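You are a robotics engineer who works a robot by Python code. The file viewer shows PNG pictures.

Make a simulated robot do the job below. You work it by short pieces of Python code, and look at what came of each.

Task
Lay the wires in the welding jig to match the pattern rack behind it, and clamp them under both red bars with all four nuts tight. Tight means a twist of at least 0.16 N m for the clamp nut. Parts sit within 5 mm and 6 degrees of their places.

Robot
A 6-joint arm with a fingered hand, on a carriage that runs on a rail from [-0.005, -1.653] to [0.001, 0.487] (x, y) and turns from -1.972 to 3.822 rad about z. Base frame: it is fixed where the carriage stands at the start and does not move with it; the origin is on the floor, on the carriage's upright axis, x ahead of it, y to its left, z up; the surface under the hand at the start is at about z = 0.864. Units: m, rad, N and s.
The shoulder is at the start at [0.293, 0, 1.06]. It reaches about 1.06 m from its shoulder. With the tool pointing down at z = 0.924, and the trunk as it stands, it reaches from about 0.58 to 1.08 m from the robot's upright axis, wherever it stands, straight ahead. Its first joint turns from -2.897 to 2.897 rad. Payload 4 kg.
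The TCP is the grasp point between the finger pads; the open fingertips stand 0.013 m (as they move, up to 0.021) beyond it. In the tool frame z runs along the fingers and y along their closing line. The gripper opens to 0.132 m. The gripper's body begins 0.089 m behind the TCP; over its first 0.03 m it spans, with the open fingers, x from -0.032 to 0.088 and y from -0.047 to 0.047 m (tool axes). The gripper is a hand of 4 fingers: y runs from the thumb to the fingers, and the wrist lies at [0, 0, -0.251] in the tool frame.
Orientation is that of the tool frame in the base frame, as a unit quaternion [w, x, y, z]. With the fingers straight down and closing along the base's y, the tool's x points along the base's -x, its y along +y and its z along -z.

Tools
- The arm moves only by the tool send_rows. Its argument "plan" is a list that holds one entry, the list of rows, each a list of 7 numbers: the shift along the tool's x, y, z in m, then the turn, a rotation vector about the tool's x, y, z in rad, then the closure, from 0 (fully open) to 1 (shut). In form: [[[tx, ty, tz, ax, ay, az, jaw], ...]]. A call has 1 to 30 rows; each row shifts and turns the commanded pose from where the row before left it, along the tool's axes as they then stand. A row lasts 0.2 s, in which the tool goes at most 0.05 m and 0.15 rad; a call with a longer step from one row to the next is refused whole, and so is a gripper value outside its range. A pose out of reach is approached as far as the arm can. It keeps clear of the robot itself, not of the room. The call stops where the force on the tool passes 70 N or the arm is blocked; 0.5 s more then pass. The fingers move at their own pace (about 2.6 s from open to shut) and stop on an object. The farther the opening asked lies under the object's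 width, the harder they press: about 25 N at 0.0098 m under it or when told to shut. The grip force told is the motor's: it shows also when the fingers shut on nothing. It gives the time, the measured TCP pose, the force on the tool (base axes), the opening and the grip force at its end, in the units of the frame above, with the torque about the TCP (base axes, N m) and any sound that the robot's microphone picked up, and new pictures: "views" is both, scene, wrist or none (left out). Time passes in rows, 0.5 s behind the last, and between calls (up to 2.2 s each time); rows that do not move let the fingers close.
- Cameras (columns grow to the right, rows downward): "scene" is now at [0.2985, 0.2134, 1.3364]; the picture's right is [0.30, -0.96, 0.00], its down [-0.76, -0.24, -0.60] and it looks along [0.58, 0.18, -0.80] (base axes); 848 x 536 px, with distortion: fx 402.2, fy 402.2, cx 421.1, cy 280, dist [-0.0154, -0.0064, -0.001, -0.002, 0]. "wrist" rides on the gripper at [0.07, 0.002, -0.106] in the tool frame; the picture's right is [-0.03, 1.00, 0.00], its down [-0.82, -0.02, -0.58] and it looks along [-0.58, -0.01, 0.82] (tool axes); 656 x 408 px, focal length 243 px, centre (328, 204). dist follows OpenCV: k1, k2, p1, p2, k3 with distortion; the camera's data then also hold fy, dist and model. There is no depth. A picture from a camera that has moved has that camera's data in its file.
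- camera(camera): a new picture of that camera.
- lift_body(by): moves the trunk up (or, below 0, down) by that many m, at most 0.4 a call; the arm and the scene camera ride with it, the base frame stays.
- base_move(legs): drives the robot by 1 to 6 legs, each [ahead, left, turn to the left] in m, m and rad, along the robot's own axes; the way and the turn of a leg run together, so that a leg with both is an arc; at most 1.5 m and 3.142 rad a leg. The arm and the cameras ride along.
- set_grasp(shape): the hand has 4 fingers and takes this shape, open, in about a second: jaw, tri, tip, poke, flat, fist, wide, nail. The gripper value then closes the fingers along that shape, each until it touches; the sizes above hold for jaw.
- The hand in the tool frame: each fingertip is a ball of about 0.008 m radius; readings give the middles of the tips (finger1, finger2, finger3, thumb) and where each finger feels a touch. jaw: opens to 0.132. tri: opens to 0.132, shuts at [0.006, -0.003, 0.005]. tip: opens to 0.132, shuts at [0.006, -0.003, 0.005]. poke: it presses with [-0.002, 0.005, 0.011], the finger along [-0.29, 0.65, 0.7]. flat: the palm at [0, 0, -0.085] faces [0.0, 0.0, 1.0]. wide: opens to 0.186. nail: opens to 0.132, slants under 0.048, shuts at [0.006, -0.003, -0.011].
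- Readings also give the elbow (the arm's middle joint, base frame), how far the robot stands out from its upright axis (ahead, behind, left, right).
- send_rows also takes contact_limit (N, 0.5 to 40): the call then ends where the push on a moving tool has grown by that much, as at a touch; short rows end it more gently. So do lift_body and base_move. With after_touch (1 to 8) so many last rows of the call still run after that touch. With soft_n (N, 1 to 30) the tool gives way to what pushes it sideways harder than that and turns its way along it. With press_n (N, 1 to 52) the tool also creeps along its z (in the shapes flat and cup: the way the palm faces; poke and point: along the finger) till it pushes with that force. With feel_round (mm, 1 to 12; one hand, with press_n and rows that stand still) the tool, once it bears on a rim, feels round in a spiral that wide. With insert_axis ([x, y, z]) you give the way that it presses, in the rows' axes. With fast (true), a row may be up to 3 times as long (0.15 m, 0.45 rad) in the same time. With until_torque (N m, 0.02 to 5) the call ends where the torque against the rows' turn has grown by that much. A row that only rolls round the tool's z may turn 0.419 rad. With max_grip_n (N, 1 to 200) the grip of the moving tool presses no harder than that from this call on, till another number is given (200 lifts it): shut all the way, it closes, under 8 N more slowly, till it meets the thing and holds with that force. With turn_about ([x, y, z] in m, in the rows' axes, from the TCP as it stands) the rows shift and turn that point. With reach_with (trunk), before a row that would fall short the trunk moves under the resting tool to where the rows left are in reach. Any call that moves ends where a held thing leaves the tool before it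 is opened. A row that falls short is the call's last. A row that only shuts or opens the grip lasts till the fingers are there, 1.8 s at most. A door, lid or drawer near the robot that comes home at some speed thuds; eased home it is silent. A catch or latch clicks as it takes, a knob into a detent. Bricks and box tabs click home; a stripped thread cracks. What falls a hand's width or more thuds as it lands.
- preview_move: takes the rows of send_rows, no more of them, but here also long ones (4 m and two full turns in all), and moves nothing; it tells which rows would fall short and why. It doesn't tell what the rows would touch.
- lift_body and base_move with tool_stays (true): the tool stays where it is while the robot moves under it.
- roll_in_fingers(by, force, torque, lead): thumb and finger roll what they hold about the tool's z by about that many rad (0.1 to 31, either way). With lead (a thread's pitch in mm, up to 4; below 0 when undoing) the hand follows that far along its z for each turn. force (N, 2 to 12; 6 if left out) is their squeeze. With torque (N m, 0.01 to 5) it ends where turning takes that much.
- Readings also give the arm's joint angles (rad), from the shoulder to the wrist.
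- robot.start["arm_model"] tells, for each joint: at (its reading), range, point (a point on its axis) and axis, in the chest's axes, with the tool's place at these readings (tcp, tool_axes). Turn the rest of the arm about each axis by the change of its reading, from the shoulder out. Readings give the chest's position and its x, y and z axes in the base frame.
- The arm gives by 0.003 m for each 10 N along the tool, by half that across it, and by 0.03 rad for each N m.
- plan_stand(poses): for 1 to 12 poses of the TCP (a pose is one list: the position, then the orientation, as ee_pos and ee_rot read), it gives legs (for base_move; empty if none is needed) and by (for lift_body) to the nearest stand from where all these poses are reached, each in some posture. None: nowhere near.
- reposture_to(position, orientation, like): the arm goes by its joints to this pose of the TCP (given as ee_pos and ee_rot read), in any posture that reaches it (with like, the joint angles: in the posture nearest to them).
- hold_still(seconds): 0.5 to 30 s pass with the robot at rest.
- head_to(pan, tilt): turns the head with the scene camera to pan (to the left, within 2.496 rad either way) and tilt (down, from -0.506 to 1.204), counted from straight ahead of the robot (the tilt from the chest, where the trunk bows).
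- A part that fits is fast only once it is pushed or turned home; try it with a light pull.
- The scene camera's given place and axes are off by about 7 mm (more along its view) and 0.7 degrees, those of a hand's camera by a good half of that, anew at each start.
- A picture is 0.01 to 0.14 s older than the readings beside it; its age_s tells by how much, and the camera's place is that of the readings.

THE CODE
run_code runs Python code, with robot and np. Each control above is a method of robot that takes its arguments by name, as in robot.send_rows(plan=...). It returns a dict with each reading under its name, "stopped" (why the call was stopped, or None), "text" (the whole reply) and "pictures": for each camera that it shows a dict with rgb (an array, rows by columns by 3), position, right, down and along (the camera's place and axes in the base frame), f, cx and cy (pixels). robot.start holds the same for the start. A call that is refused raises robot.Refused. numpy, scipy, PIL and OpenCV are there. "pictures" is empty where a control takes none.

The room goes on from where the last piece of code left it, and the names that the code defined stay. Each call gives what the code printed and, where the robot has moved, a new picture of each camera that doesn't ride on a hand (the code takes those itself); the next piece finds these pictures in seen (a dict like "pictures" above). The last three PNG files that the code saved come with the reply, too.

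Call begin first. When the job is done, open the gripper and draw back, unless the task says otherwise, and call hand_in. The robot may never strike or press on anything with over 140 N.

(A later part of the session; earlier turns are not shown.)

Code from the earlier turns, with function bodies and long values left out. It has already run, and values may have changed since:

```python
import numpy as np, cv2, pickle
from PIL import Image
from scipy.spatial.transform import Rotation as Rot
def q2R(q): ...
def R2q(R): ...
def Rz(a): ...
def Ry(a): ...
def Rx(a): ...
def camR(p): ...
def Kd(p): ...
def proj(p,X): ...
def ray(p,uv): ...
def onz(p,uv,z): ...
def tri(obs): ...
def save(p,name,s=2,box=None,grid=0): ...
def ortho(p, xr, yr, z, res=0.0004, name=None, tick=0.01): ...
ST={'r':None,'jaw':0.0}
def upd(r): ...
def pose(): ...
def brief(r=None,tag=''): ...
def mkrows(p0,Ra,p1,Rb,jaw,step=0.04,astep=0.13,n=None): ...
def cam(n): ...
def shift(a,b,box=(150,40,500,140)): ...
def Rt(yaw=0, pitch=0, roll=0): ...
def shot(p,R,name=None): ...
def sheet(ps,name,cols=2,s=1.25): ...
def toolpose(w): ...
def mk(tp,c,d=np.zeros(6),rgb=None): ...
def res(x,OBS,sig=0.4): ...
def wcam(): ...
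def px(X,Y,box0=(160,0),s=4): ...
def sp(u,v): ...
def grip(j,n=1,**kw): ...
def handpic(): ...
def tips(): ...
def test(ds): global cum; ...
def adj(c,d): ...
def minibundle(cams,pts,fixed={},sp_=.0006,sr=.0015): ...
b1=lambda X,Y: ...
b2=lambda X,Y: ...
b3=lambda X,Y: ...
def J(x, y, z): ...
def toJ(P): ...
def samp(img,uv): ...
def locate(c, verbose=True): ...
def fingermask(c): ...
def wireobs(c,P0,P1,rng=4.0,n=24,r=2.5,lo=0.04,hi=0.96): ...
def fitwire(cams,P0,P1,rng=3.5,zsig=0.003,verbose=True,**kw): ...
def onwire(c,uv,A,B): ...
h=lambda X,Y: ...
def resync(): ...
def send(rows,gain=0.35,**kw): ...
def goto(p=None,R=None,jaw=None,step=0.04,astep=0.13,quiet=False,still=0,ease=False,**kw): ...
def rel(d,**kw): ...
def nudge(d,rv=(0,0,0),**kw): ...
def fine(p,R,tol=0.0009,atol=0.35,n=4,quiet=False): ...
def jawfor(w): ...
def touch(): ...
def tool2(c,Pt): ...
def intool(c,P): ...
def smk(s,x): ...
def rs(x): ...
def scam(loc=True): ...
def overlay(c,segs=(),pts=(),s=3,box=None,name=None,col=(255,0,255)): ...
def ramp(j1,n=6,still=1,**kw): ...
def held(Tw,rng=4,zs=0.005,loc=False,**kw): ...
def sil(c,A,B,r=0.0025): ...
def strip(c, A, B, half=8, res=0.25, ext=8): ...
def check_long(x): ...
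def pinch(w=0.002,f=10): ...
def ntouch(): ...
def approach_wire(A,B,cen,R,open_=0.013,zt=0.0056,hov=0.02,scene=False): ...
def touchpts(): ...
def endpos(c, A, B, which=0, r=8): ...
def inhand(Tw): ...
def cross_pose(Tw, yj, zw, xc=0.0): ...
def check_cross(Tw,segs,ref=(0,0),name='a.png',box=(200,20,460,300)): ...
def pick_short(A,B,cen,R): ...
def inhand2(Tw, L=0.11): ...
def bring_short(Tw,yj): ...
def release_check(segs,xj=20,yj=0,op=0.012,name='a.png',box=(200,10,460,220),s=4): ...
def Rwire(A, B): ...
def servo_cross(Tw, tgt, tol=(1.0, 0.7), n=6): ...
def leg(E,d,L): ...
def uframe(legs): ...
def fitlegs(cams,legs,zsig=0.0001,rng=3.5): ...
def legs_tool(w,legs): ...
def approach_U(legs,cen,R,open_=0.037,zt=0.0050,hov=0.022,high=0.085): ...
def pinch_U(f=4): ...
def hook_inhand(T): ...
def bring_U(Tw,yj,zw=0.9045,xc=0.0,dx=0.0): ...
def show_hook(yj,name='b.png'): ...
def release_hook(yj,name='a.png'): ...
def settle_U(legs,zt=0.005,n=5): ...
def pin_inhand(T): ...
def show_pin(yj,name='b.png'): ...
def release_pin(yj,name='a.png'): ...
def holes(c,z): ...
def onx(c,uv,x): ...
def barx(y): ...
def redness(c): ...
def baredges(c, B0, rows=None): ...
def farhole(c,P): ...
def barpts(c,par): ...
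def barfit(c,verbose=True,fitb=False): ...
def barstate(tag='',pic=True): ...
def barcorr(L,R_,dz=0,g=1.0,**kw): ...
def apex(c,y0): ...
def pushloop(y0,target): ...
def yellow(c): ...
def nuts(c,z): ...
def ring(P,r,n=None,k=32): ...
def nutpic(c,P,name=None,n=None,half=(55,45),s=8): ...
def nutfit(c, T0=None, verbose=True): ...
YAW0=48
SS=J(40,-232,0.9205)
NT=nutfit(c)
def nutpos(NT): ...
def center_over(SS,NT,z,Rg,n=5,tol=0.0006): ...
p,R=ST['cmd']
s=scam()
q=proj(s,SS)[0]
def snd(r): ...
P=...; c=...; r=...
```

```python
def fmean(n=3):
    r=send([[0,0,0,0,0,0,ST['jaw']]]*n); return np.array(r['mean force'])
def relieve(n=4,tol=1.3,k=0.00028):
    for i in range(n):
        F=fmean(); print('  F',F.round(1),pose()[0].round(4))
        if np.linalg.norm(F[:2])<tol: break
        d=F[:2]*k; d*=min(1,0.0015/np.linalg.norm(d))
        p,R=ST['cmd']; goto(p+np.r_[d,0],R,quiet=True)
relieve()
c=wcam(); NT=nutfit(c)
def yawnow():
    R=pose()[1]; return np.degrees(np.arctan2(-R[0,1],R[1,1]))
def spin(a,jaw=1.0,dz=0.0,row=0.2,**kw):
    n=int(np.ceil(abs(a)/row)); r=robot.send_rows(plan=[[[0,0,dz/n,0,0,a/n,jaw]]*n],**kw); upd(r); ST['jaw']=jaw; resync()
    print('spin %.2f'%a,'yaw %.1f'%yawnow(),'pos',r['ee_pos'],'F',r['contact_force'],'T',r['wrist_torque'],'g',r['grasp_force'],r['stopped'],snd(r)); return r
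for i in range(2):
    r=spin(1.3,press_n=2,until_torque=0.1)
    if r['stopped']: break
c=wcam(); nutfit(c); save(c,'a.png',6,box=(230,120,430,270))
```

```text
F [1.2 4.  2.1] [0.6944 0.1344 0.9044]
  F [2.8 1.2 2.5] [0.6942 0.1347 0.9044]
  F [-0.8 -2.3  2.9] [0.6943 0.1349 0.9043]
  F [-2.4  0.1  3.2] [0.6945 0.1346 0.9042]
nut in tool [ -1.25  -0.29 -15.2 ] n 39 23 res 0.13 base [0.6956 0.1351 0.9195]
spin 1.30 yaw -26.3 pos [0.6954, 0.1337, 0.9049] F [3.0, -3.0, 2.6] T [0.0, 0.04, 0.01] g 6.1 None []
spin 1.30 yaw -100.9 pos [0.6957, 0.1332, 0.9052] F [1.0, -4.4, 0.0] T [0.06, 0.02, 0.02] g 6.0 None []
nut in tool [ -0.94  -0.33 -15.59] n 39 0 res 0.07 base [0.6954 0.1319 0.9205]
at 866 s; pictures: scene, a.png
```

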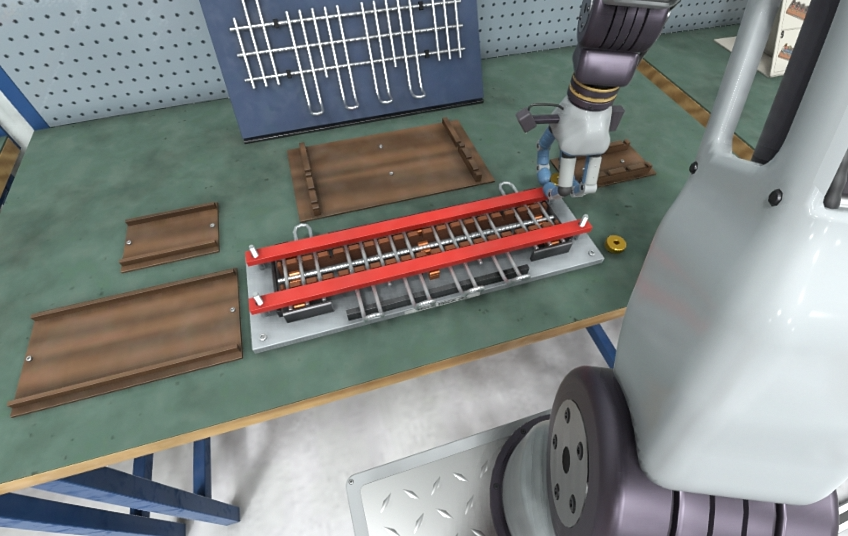

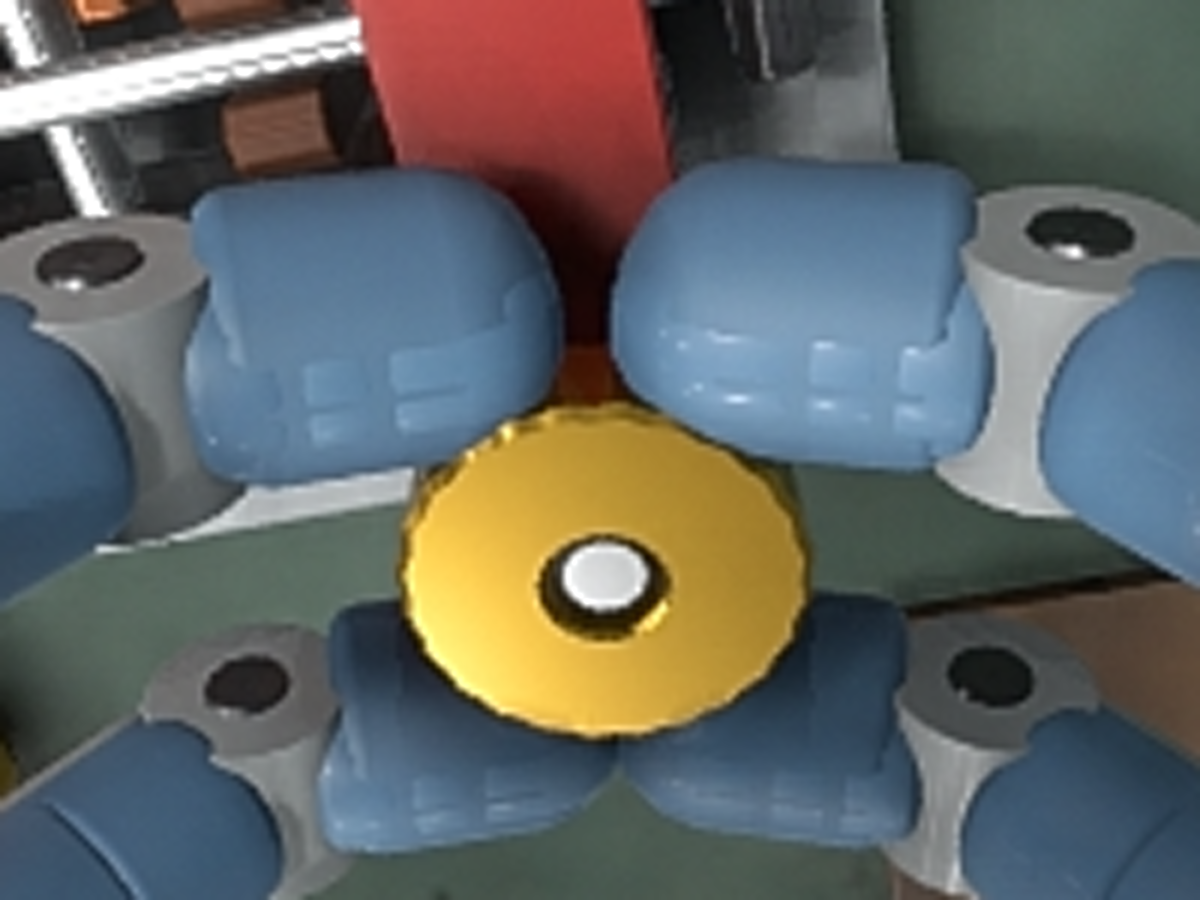

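```python
IM=[save(c,None,8,box=(285,175,375,255))]
for i in range(2):
    r=spin(1.45,press_n=2.5,until_torque=0.1)
    c=wcam(); nutfit(c); IM.append(save(c,None,8,box=(285,175,375,255)))
    if r['stopped']: break
print(r["joints allow a turn about the tool's z of"],fmean())
Image.fromarray(np.hstack(IM)).save('a.png')
```

```text
spin 1.45 yaw 175.9 pos [0.6946, 0.1334, 0.9045] F [-0.6, -2.0, 3.6] T [0.02, -0.06, 0.03] g 6.3 None []
nut in tool [ -1.41  -0.47 -16.52] n 39 7 res 0.27 base [0.6934 0.1335 0.9207]
spin 1.45 yaw 93.2 pos [0.6961, 0.1344, 0.9033] F [0.2, -2.7, 3.3] T [0.01, 0.0, 0.03] g 5.9 None []
nut in tool [  0.1   -0.2  -16.68] n 39 0 res 0.1 base [0.6953 0.1343 0.9202]
[0.349, -5.585] [ 0.05 -1.64  1.96]
at 870 s; pictures: scene
```

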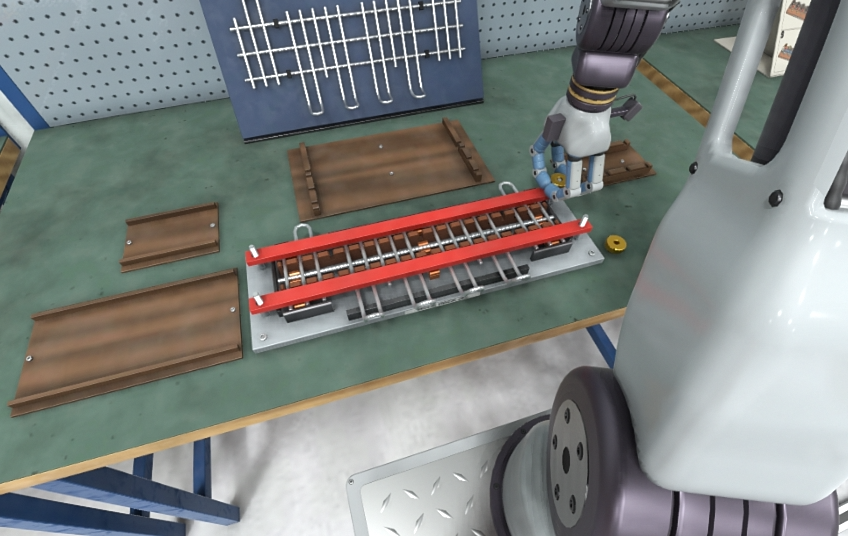

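```python
Image.fromarray(np.hstack(IM)).resize((1620,480),Image.LANCZOS).save('b.png')
```

```text
at 870 s; pictures: b.png
```

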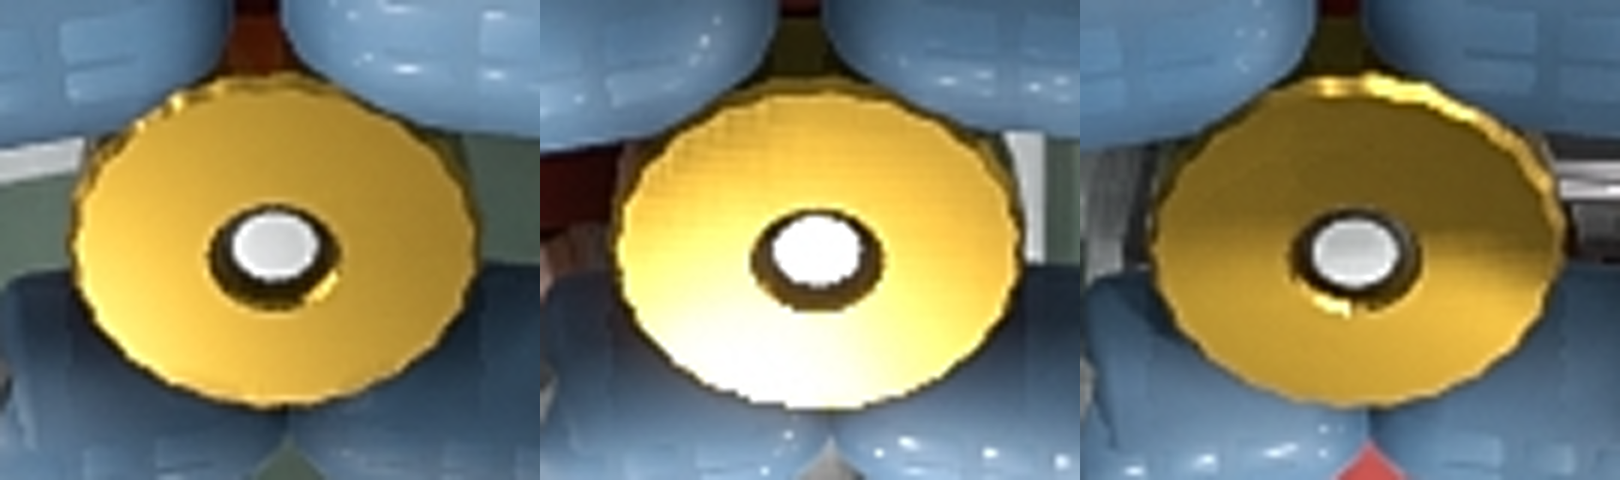

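```python
OPEN=jawfor(0.024)
def protr(c,SS):
    # height of the stud tip over the nut's top, from their far edges in the picture
    p,R=c['tp']; T0=R.T@(SS-p); T0[2]=max(T0[2],-0.0165) 
    T=nutfit(c,T0,verbose=False)
    im=c['rgb'].astype(np.float32); ts=np.arange(-0.001,0.0145,0.0001)
    uv=[proj(c,p+(T+np.array([0,dy,0])+np.array([-1,0,0])*ts[:,None])@R.T) for dy in (-0.0007,0,0.0007)]
    g=np.mean([samp(im[...,2]-0.55*im[...,0],u) for u in uv],0)
    k0=np.argmax(g>0.6*g[:60].max()); th=g[k0:k0+15].max()*0.35; k=k0+np.argmax(g[k0:]<th)
    o=R.T@(c['position']-p); slope=(o[0]-T[0]+ts[k])/(T[2]-o[2])
    return (ts[k]-0.003)/slope*1e3,(p+R@T)
def rewind(SX,z,yaw):
    grip(OPEN,1); 
    a=-np.radians((yaw-yawnow())%360); n=int(np.ceil(abs(a)/0.41))
    r=upd(robot.send_rows(plan=[[[0,0,0,0,0,a/n,OPEN]]*n])); resync()
    if snd(r) or r['stopped']: print(snd(r),r['stopped'])
    goto([SX[0],SX[1],z],Rt(yaw,0),quiet=True)
    for i in range(3):
        e=np.r_[SX[:2],z]-pose()[0]
        if np.linalg.norm(e[:2])<0.0011 and abs(e[2])<0.001: break
        p,R=ST['cmd']; goto(p+e*0.6,R,quiet=True)
    c=wcam(); h_,P=protr(c,SX); print('rewound',pose()[0].round(4),'touch',ntouch(),'protr %.2f'%h_,'nut top',P.round(4))
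    IM.append(save(c,None,6,box=(285,170,375,260))); return h_,c
def stroke(a=5.5,pitch=0.00125,tq=0.1,g=6,row=0.3):
    grip(1.0,1,max_grip_n=g); print('  grip',tips(),'F',ST['r']['contact_force'],ntouch())
    return spin(a,dz=pitch*a/2/np.pi,until_torque=tq,row=row)
def showIM(name='a.png',n=3):
    L_=IM[-6:]; L_=L_+[np.zeros_like(L_[0])]*((-len(L_))%n)
    Image.fromarray(np.vstack([np.hstack(L_[i:i+n]) for i in range(0,len(L_),n)])).save(name)
IM=[]; SBR=np.array([0.6955,0.1335,0.9205])
h_,c=rewind(SBR,0.9055,YAW0)
stroke()
h_,c=rewind(SBR,0.9045,YAW0)
stroke()
h_,c=rewind(SBR,0.9035,YAW0)
showIM('c.png')
```

```text
rewound [0.6955 0.1341 0.9063] touch 0 protr -0.37 nut top [0.6954 0.1338 0.9201]
  grip gapA 6.8 gapB 2.2 midA -0.3 midB -0.8 z [-11.6 -10.9 -10.6 -10.6] F [-0.1, 0.9, 0.4] 4
spin 5.50 yaw 92.4 pos [0.6937, 0.1339, 0.9045] F [-2.6, -1.2, -0.6] T [0.0, -0.05, 0.01] g 5.4 None []
rewound [0.6953 0.1335 0.9041] touch 0 protr 0.72 nut top [0.6955 0.1339 0.9192]
  grip gapA 6.1 gapB 5.6 midA -1.6 midB -0.3 z [-10.6 -10.7 -10.5 -11.7] F [0.1, 1.5, -0.2] 4
spin 5.50 yaw 92.4 pos [0.6947, 0.1343, 0.9025] F [0.3, -1.1, -0.2] T [0.02, -0.01, 0.03] g 4.2 None []
rewound [0.6951 0.1334 0.903 ] touch 0 protr 1.58 nut top [0.695  0.1331 0.9185]
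at 899 s; pictures: scene, c.png
```

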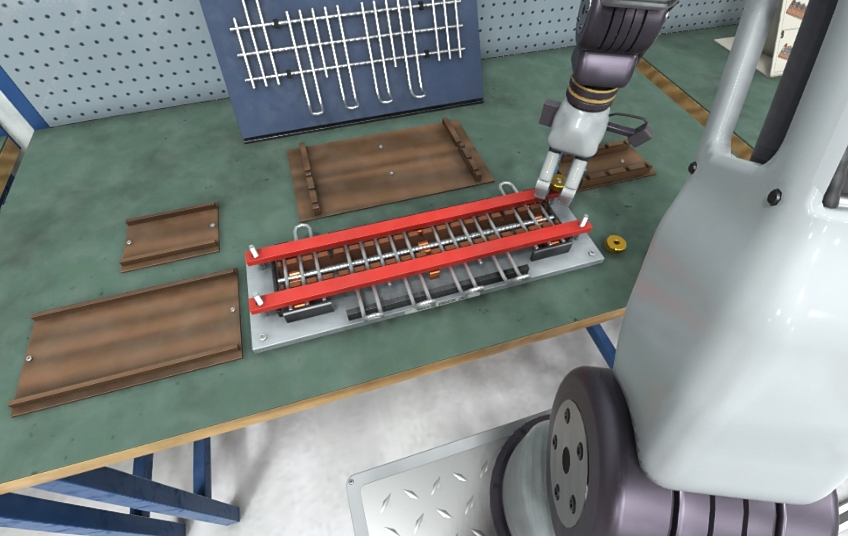

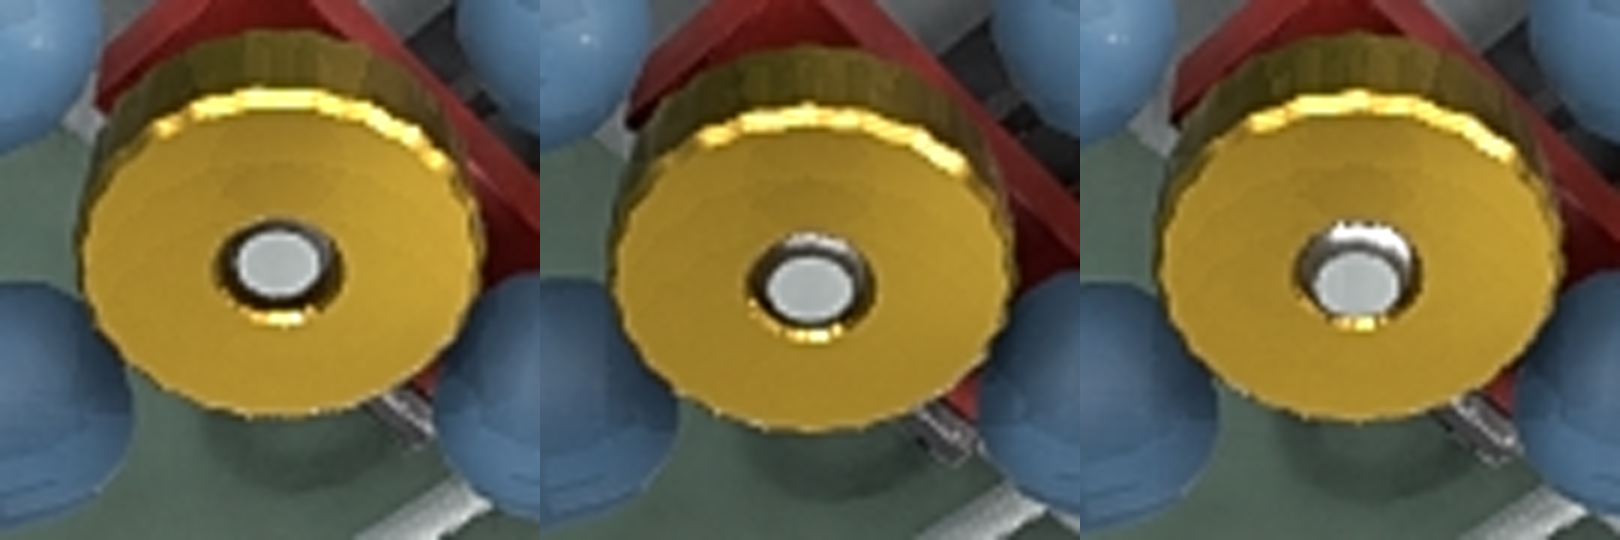

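```python
for z in (0.9025,0.9015,0.901):
    r=stroke()
    h_,c=rewind(SBR,z,YAW0)
    if r['stopped']: break
p,R=ST['cmd']; goto(p+[0,0,0.05],R,step=0.01,quiet=True)
showIM('c.png')
s=scam(); q=proj(s,SS)[0]; save(s,'s.png',10,box=(int(q[0])-50,int(q[1])-30,int(q[0])+50,int(q[1])+50))
```

```text
grip gapA 4.4 gapB -1.0 midA -0.9 midB -0.5 z [-11.5 -12.2 -11.8 -10.6] F [2.0, 2.7, 1.0] 4
spin 5.50 yaw 92.8 pos [0.6942, 0.1339, 0.9023] F [-0.3, 0.9, 0.2] T [-0.01, 0.02, 0.04] g 5.7 None []
rewound [0.6938 0.1311 0.9026] touch 0 protr 2.34 nut top [0.6948 0.1336 0.9164]
  grip gapA -1.5 gapB 3.2 midA -0.4 midB 0.5 z [ -9.5 -11.3 -10.1 -12.1] F [0.7, 0.6, -0.3] 4
spin 5.50 yaw -161.6 pos [0.696, 0.1322, 0.9003] F [0.1, 0.8, -0.4] T [0.02, -0.03, -0.23] g 6.1 stopped in row 15: the torque grew by the amount asked; the commanded pose is now the measured one ['stopped in row 15: the torque grew by the amount asked; the commanded pose is now the measured one']
rewound [0.6956 0.1334 0.9023] touch 0 protr 3.42 nut top [0.6955 0.133  0.9171]
at 923 s; pictures: scene, c.png, s.png
```

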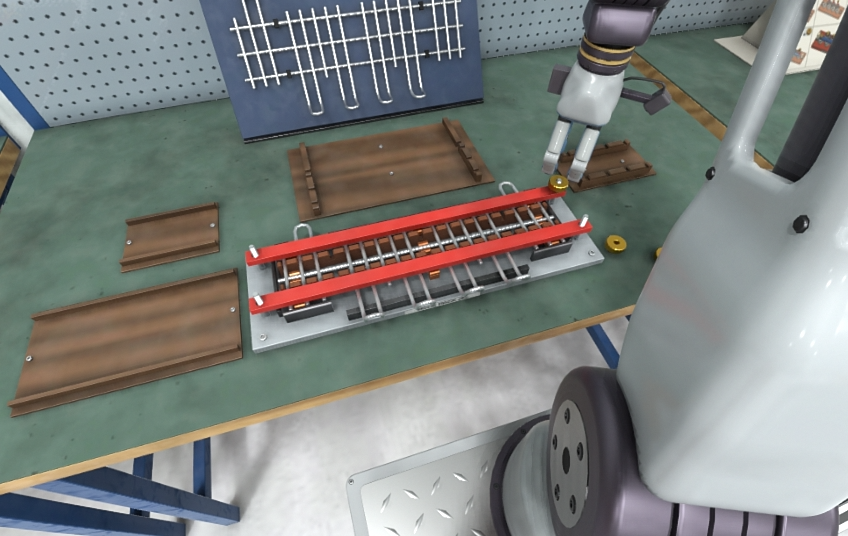

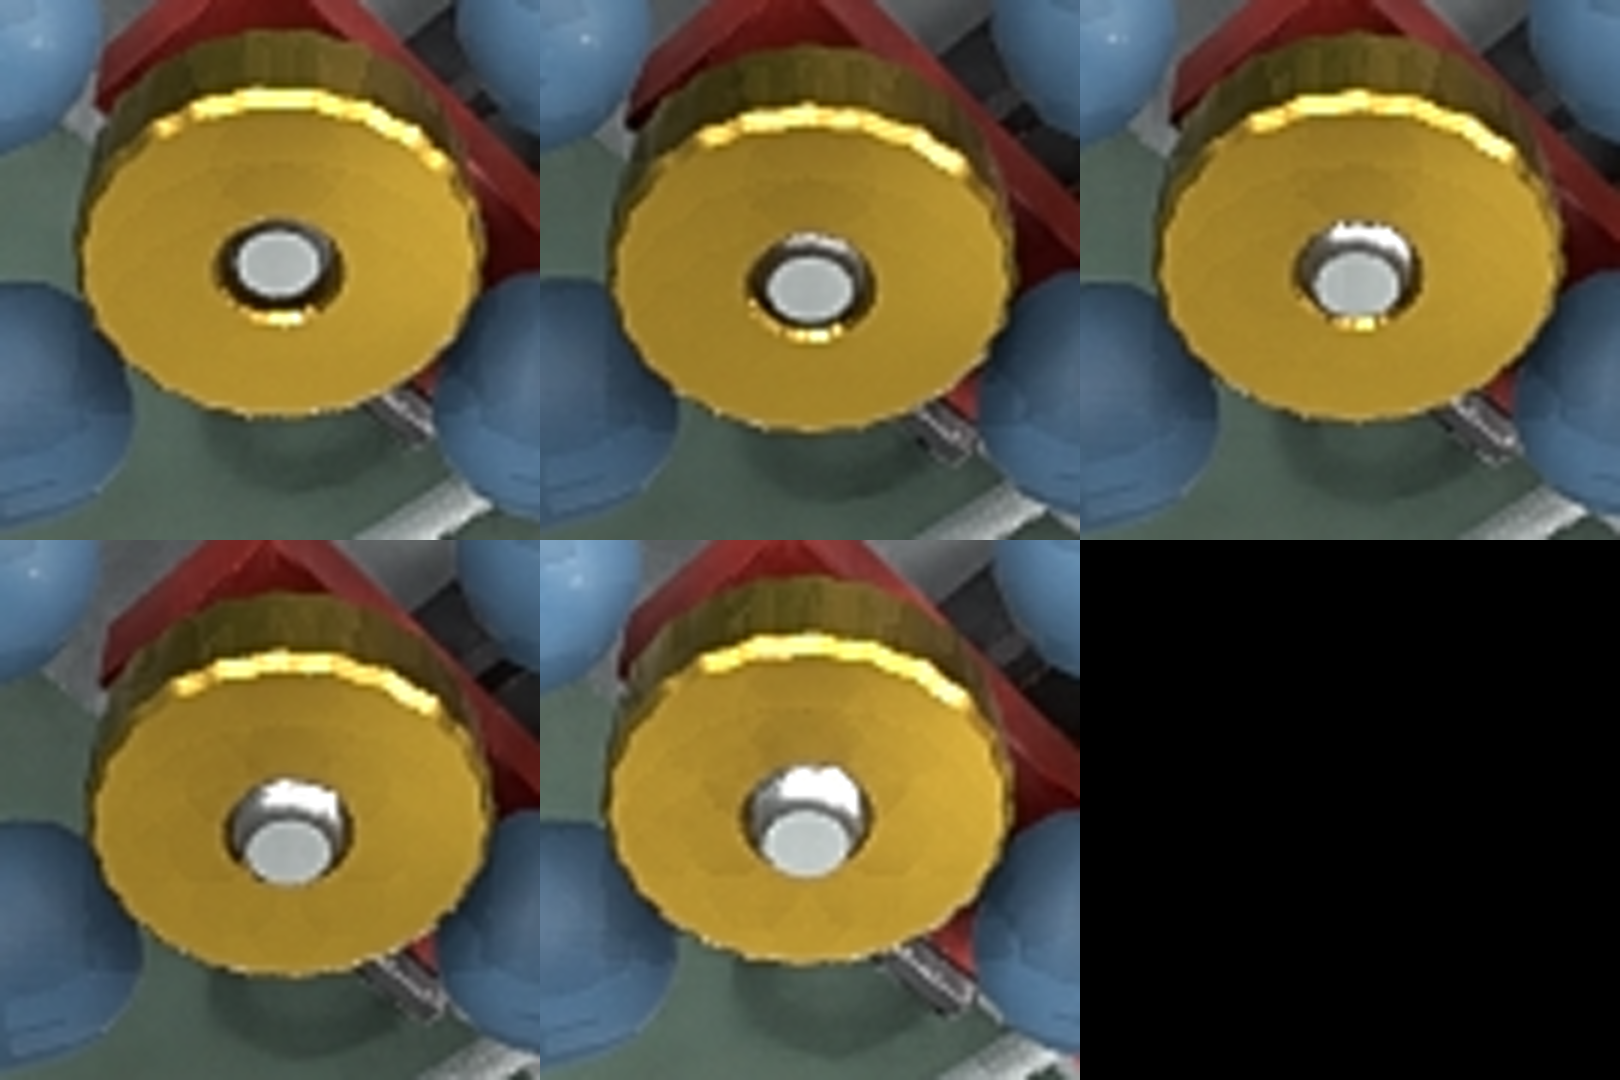

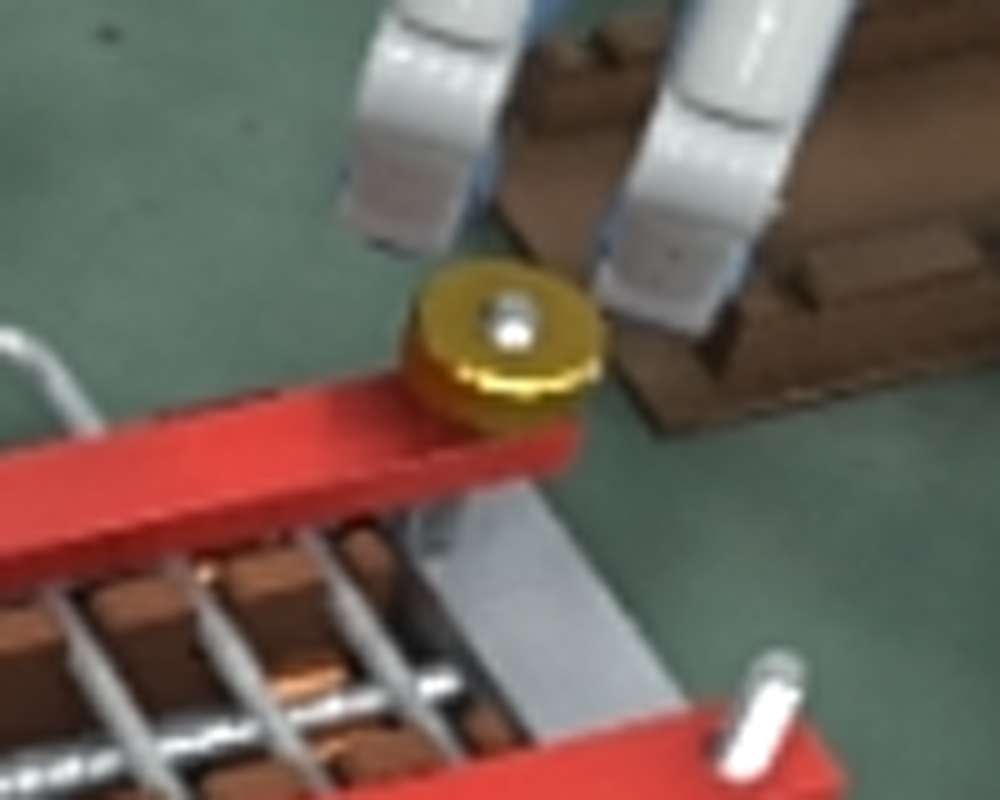

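```python
goto([0.695,0.10,0.97],Rt(48,0),jaw=0.0,quiet=True)
goto([0.66,0.085,0.97],Rt(48,-20),quiet=True)
goto([0.675,0.095,0.945],Rt(48,-35),still=1); cs1=wcam()
def barbox(x,y0,y1,z0,z1):
    P=lambda dx,y,z:J(x+dx,y,z); out=[]
    for z in (z0,z1):
        out+=[(P(-10,y0,z),P(-10,y1,z)),(P(10,y0,z),P(10,y1,z)),(P(-10,y0,z),P(10,y0,z))]
    return out
q=proj(cs1,SBR-[0,0,0.012])[0]; box=(int(q[0])-55,int(q[1])-45,int(q[0])+55,int(q[1])+45)
segs=ring(np.r_[SBR[:2],0.917],0.015)+ring(np.r_[SBR[:2],0.905],0.015)+ring(SBR,0.003)+barbox(40,-245,-190,0.8915,0.9015)
Image.fromarray(np.hstack([save(cs1,None,8,box=box),overlay(cs1,segs,s=8,box=box,col=(0,255,255))])).save('a.png'); save(cs1,'b.png',2)
```

```text
pos [0.688  0.0981 0.97  ] rv [ 1.5 -3.3 47.4] F [-0.7, 0.2, -0.4] T [-0.02, 0.02, -0.06] w 0.1319 g 0.0 stop None
at 925 s; pictures: scene, a.png, b.png
```

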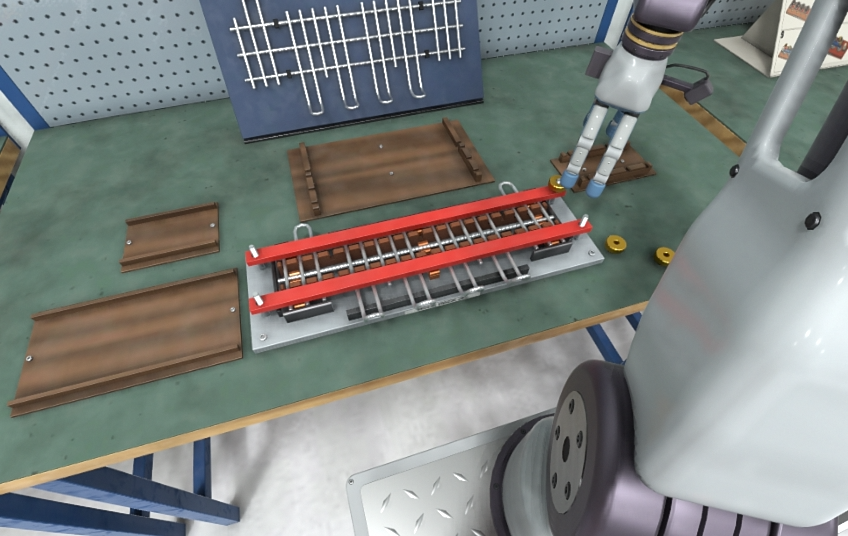

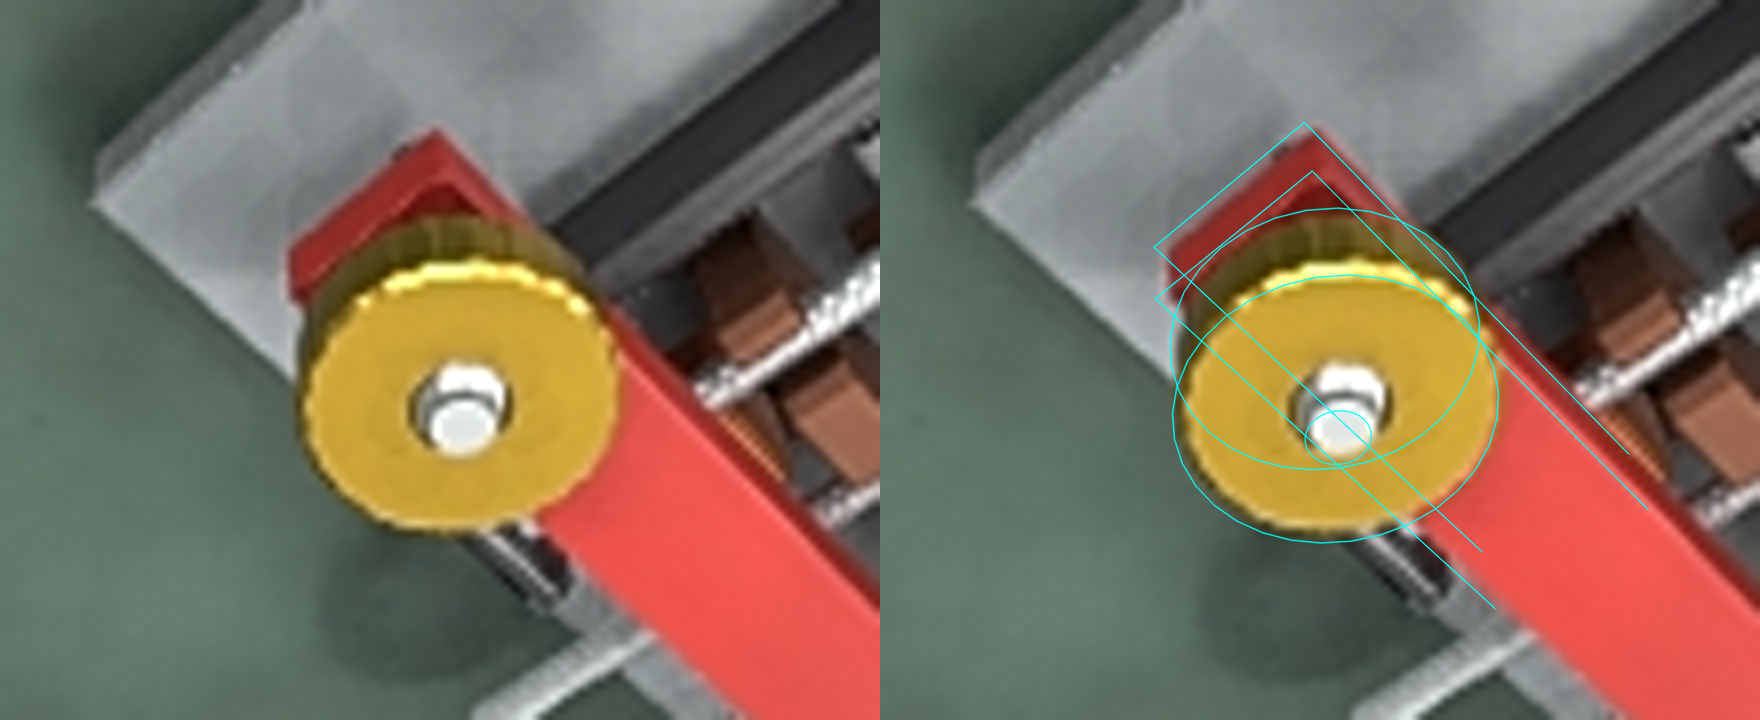

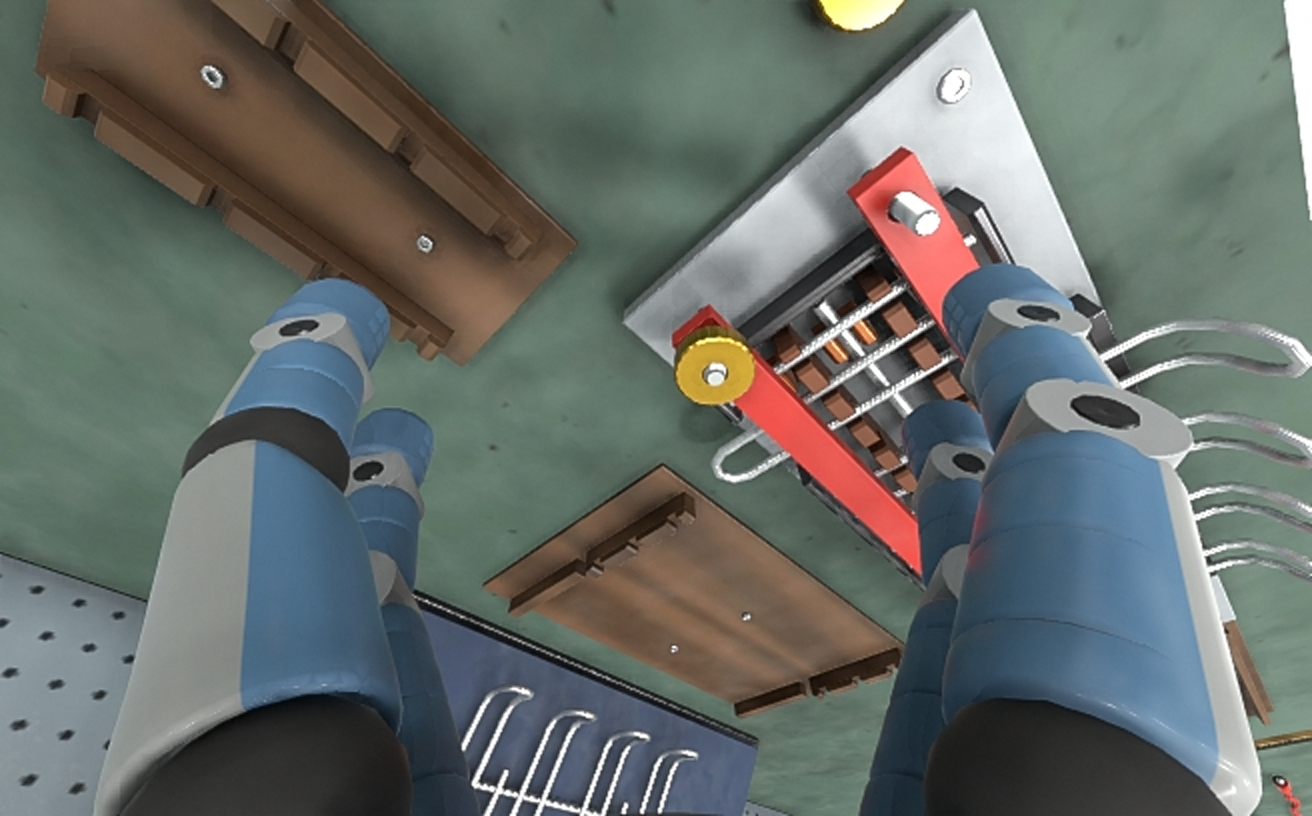

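```python
resync()
goto([0.70,0.125,0.99],Rt(40,0),quiet=True)
goto([0.70,0.135,0.99],Rt(-60,0),quiet=True)
goto([0.70,0.135,0.99],Rt(-150,0),quiet=True)
def rows_to(p1,R1,n=12):
    p,R=ST['cmd']; rv=Rot.from_matrix(R.T@R1).as_rotvec(); out=[]; Rc=R
    for i in range(n):
        out.append(list(Rc.T@(np.array(p1)-p)/n)+list(rv/n)+[ST['jaw']]); Rc=Rc@Rot.from_rotvec(rv/n).as_matrix()
    return [[float(x) for x in r] for r in out]
print(robot.preview_move(plan=[rows_to([0.70,0.135,0.94],Rt(-150,-45))])['text'])
```

```text
every row is in reach
fingertips at the last pose, as now bent (base frame): [[0.745, 0.076, 0.923], [0.723, 0.063, 0.949], [0.648, 0.191, 0.949], [0.671, 0.204, 0.924]]
at 932 s; pictures: scene
```

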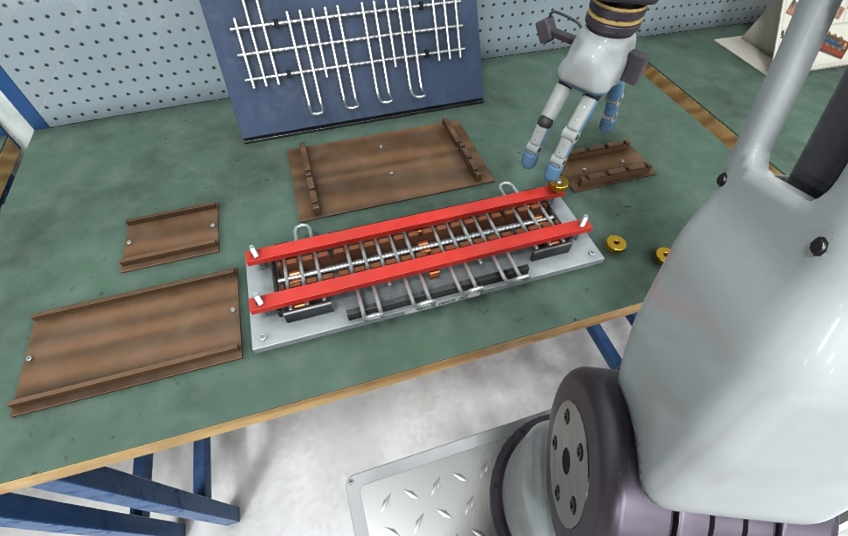

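```python
goto([0.70,0.135,0.975],Rt(-160,-45),astep=0.08,quiet=True)
goto([0.70,0.135,0.94],Rt(-160,-45),step=0.005,contact_limit=3); cs1=wcam()
print(cs1['position'])
q=proj(cs1,SBR-[0,0,0.012])[0]; box=(int(q[0])-55,int(q[1])-45,int(q[0])+55,int(q[1])+45)
segs=ring(np.r_[SBR[:2],0.9165],0.015)+ring(np.r_[SBR[:2],0.9045],0.015)+ring(np.r_[SBR[:2],0.92],0.003)+barbox(40,-245,-190,0.8915,0.9015)
Image.fromarray(np.hstack([save(cs1,None,8,box=box),overlay(cs1,segs,s=8,box=box,col=(0,255,255))])[::-1,::-1]).save('a.png'); Image.fromarray(save(cs1,None,2)[::-1,::-1]).save('b.png')
```

```text
pos [0.701  0.1345 0.9403] rv [ -62.1  -11.  -148.9] F [-0.2, 0.8, 0.4] T [-0.02, -0.05, 0.03] w 0.1313 g 0.1 stop None
[0.8106 0.1729 0.9633]
at 937 s; pictures: scene, a.png, b.png
```

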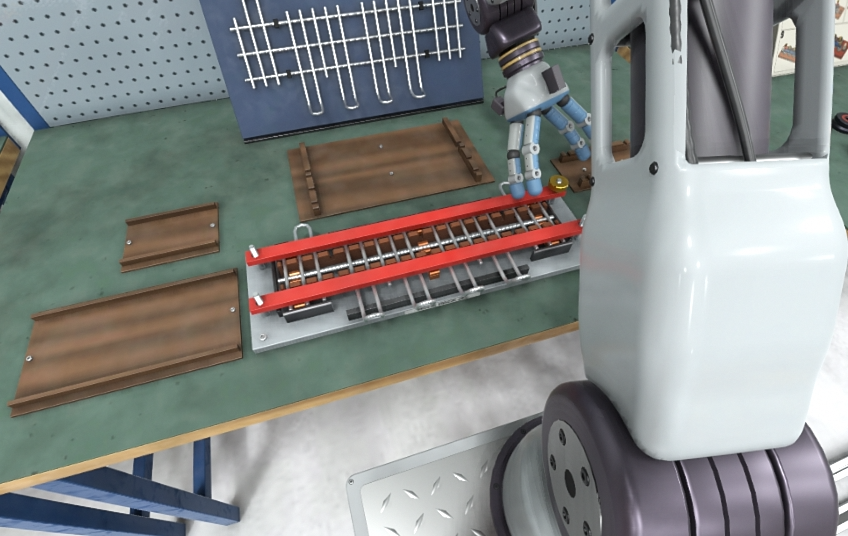

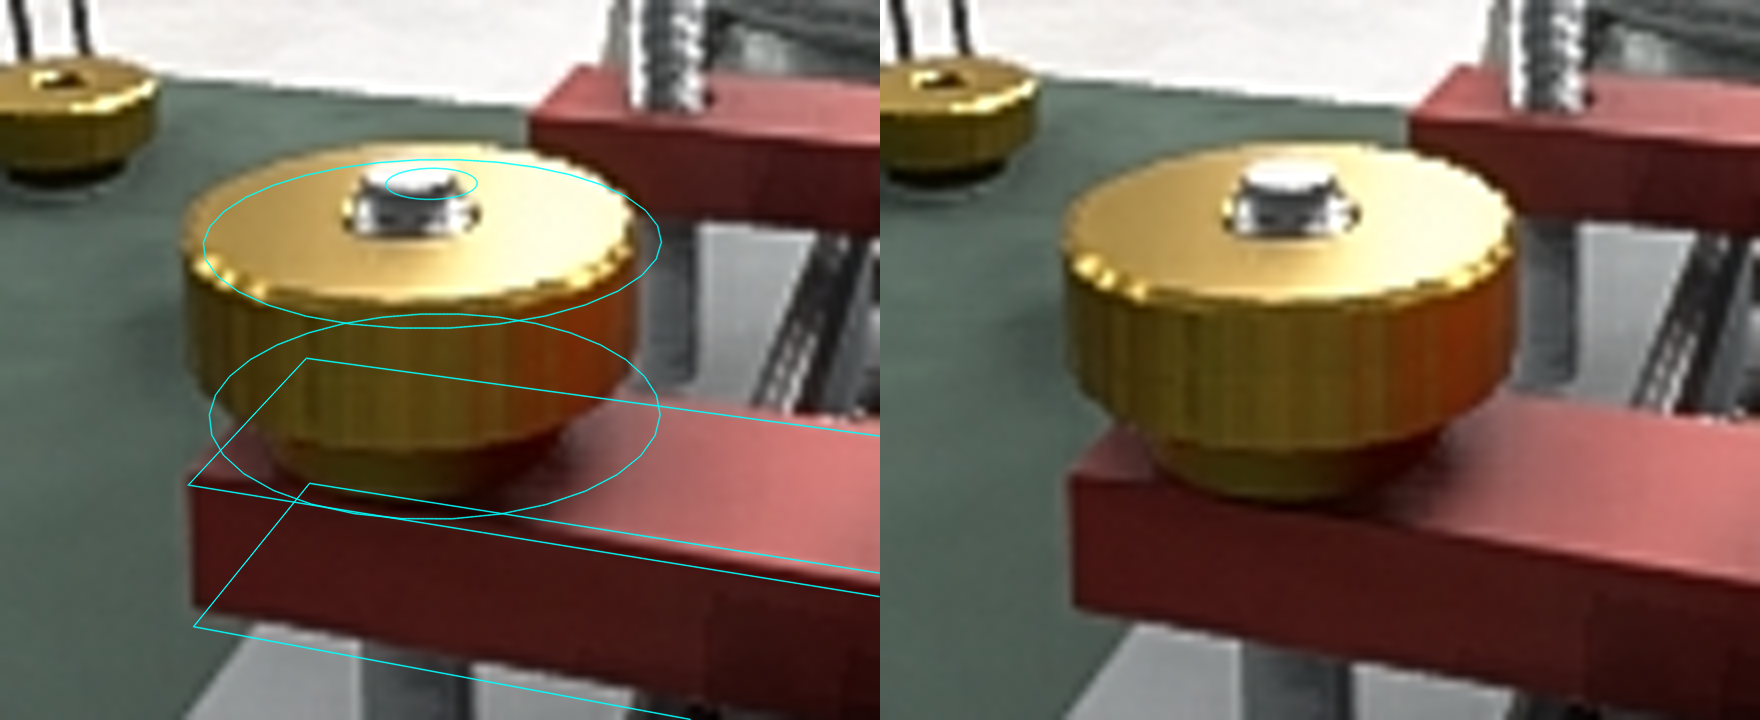

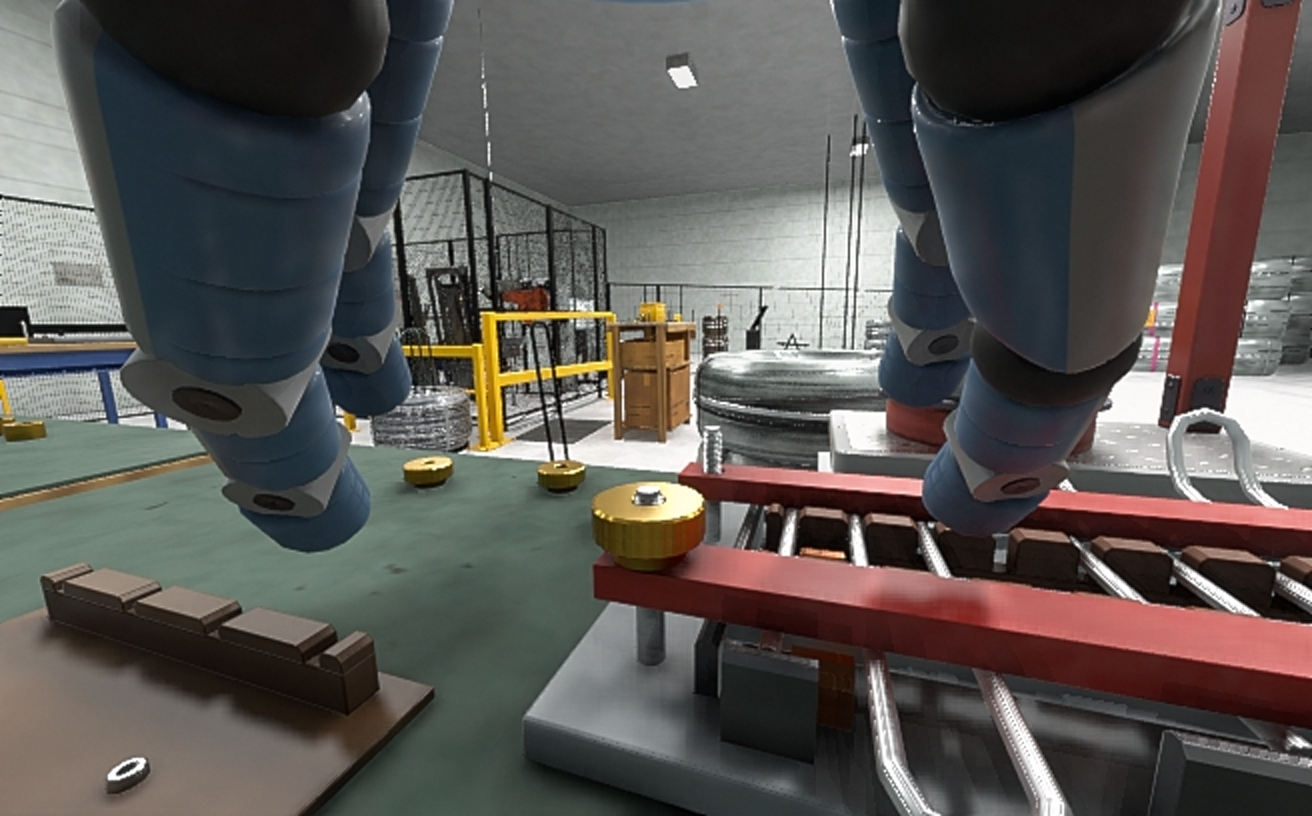

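```python
goto([0.70,0.135,0.985],Rt(-160,-45),step=0.015,quiet=True)
goto([0.68,0.12,0.99],Rt(-150,0),astep=0.1,quiet=True)
def picknut(N,yaw):
    Rg=Rt(yaw,0); N=np.array(N,float)
    goto([N[0],N[1],0.96],Rg,jaw=jawfor(0.028),quiet=True)
    goto([N[0],N[1],0.884],Rg,step=0.015,ease=True,contact_limit=4,quiet=True); assert ST['r']['stopped'] is None, ST['r']['stopped']
    c=wcam(); p,R=c['tp']; T_=nutfit(c,R.T@(N-p)); Nm=onz(c,proj(c,p+R@T_),0.8735)[0]; print('nut at',Nm.round(4)); i1=nutpic(c,Nm,s=6)
    assert np.linalg.norm((Nm-N)[:2])<0.004
    goto([Nm[0],Nm[1],0.866],Rg,step=0.004,contact_limit=2.5,quiet=True); assert ST['r']['stopped'] is None, (ST['r']['stopped'],touch())
    fine(np.array([Nm[0],Nm[1],0.863]),Rg,quiet=True)
    goto([Nm[0],Nm[1],0.8585],Rg,step=0.0015,contact_limit=2); print(touch())
    grip(1.0,2,max_grip_n=5); grip(1.0,2,max_grip_n=6); brief(); print(touch(),tips())
    c=wcam(); T_=nutfit(c)
    assert ntouch()==4
    p,R=ST['cmd']; goto(p+[0,0,0.016],R,step=0.004,still=2,quiet=True); print(ntouch(),ST['r'].get('mean force'))
    c=wcam(); T_=nutfit(c); i2=nutpic(c,c['tp'][0]+c['tp'][1]@T_,s=6)
    Image.fromarray(np.vstack([i1,i2])).save('a.png'); return T_
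goto([0.60,0.085,0.99],Rt(-90,0),quiet=True)
NT=picknut([0.5872,0.0783,0.8735],-90)
```

```text
nut in tool [ 0.03  1.04 10.76] n 39 20 res 0.1 base [0.5874 0.0778 0.8724]
nut at [0.5874 0.0784 0.8735]
 pos [0.5862 0.0785 0.8588] rv [  0.4   0.1 -90. ] F [0.4, -1.1, 0.9] T [0.01, 0.03, 0.02] w 0.0285 g 0.1 stop None
[]
 pos [0.5862 0.0789 0.8585] rv [  0.4   0.1 -90. ] F [0.3, 0.3, 0.5] T [0.01, 0.0, 0.0] w 0.0038 g 6.2 stop None
['touch: [[0.013, 0.006, -0.011], [-0.0126, 0.0038, -0.0106], [-0.0137, -0.0052, -0.0119], [0.0127, -0.0079, -0.0107]]'] gapA 4.1 gapB -0.9 midA -1.1 midB -1.3 z [-10.7 -11.9 -10.9 -11.2]
nut in tool [ -0.36  -0.74 -14.67] n 39 27 res 0.09 base [0.5859 0.078  0.8732]
4 [-0.06, -0.17, -0.71]
nut in tool [ -0.34  -0.84 -15.04] n 39 27 res 0.09 base [0.5864 0.0777 0.8888]
at 954 s; pictures: scene, a.png
```

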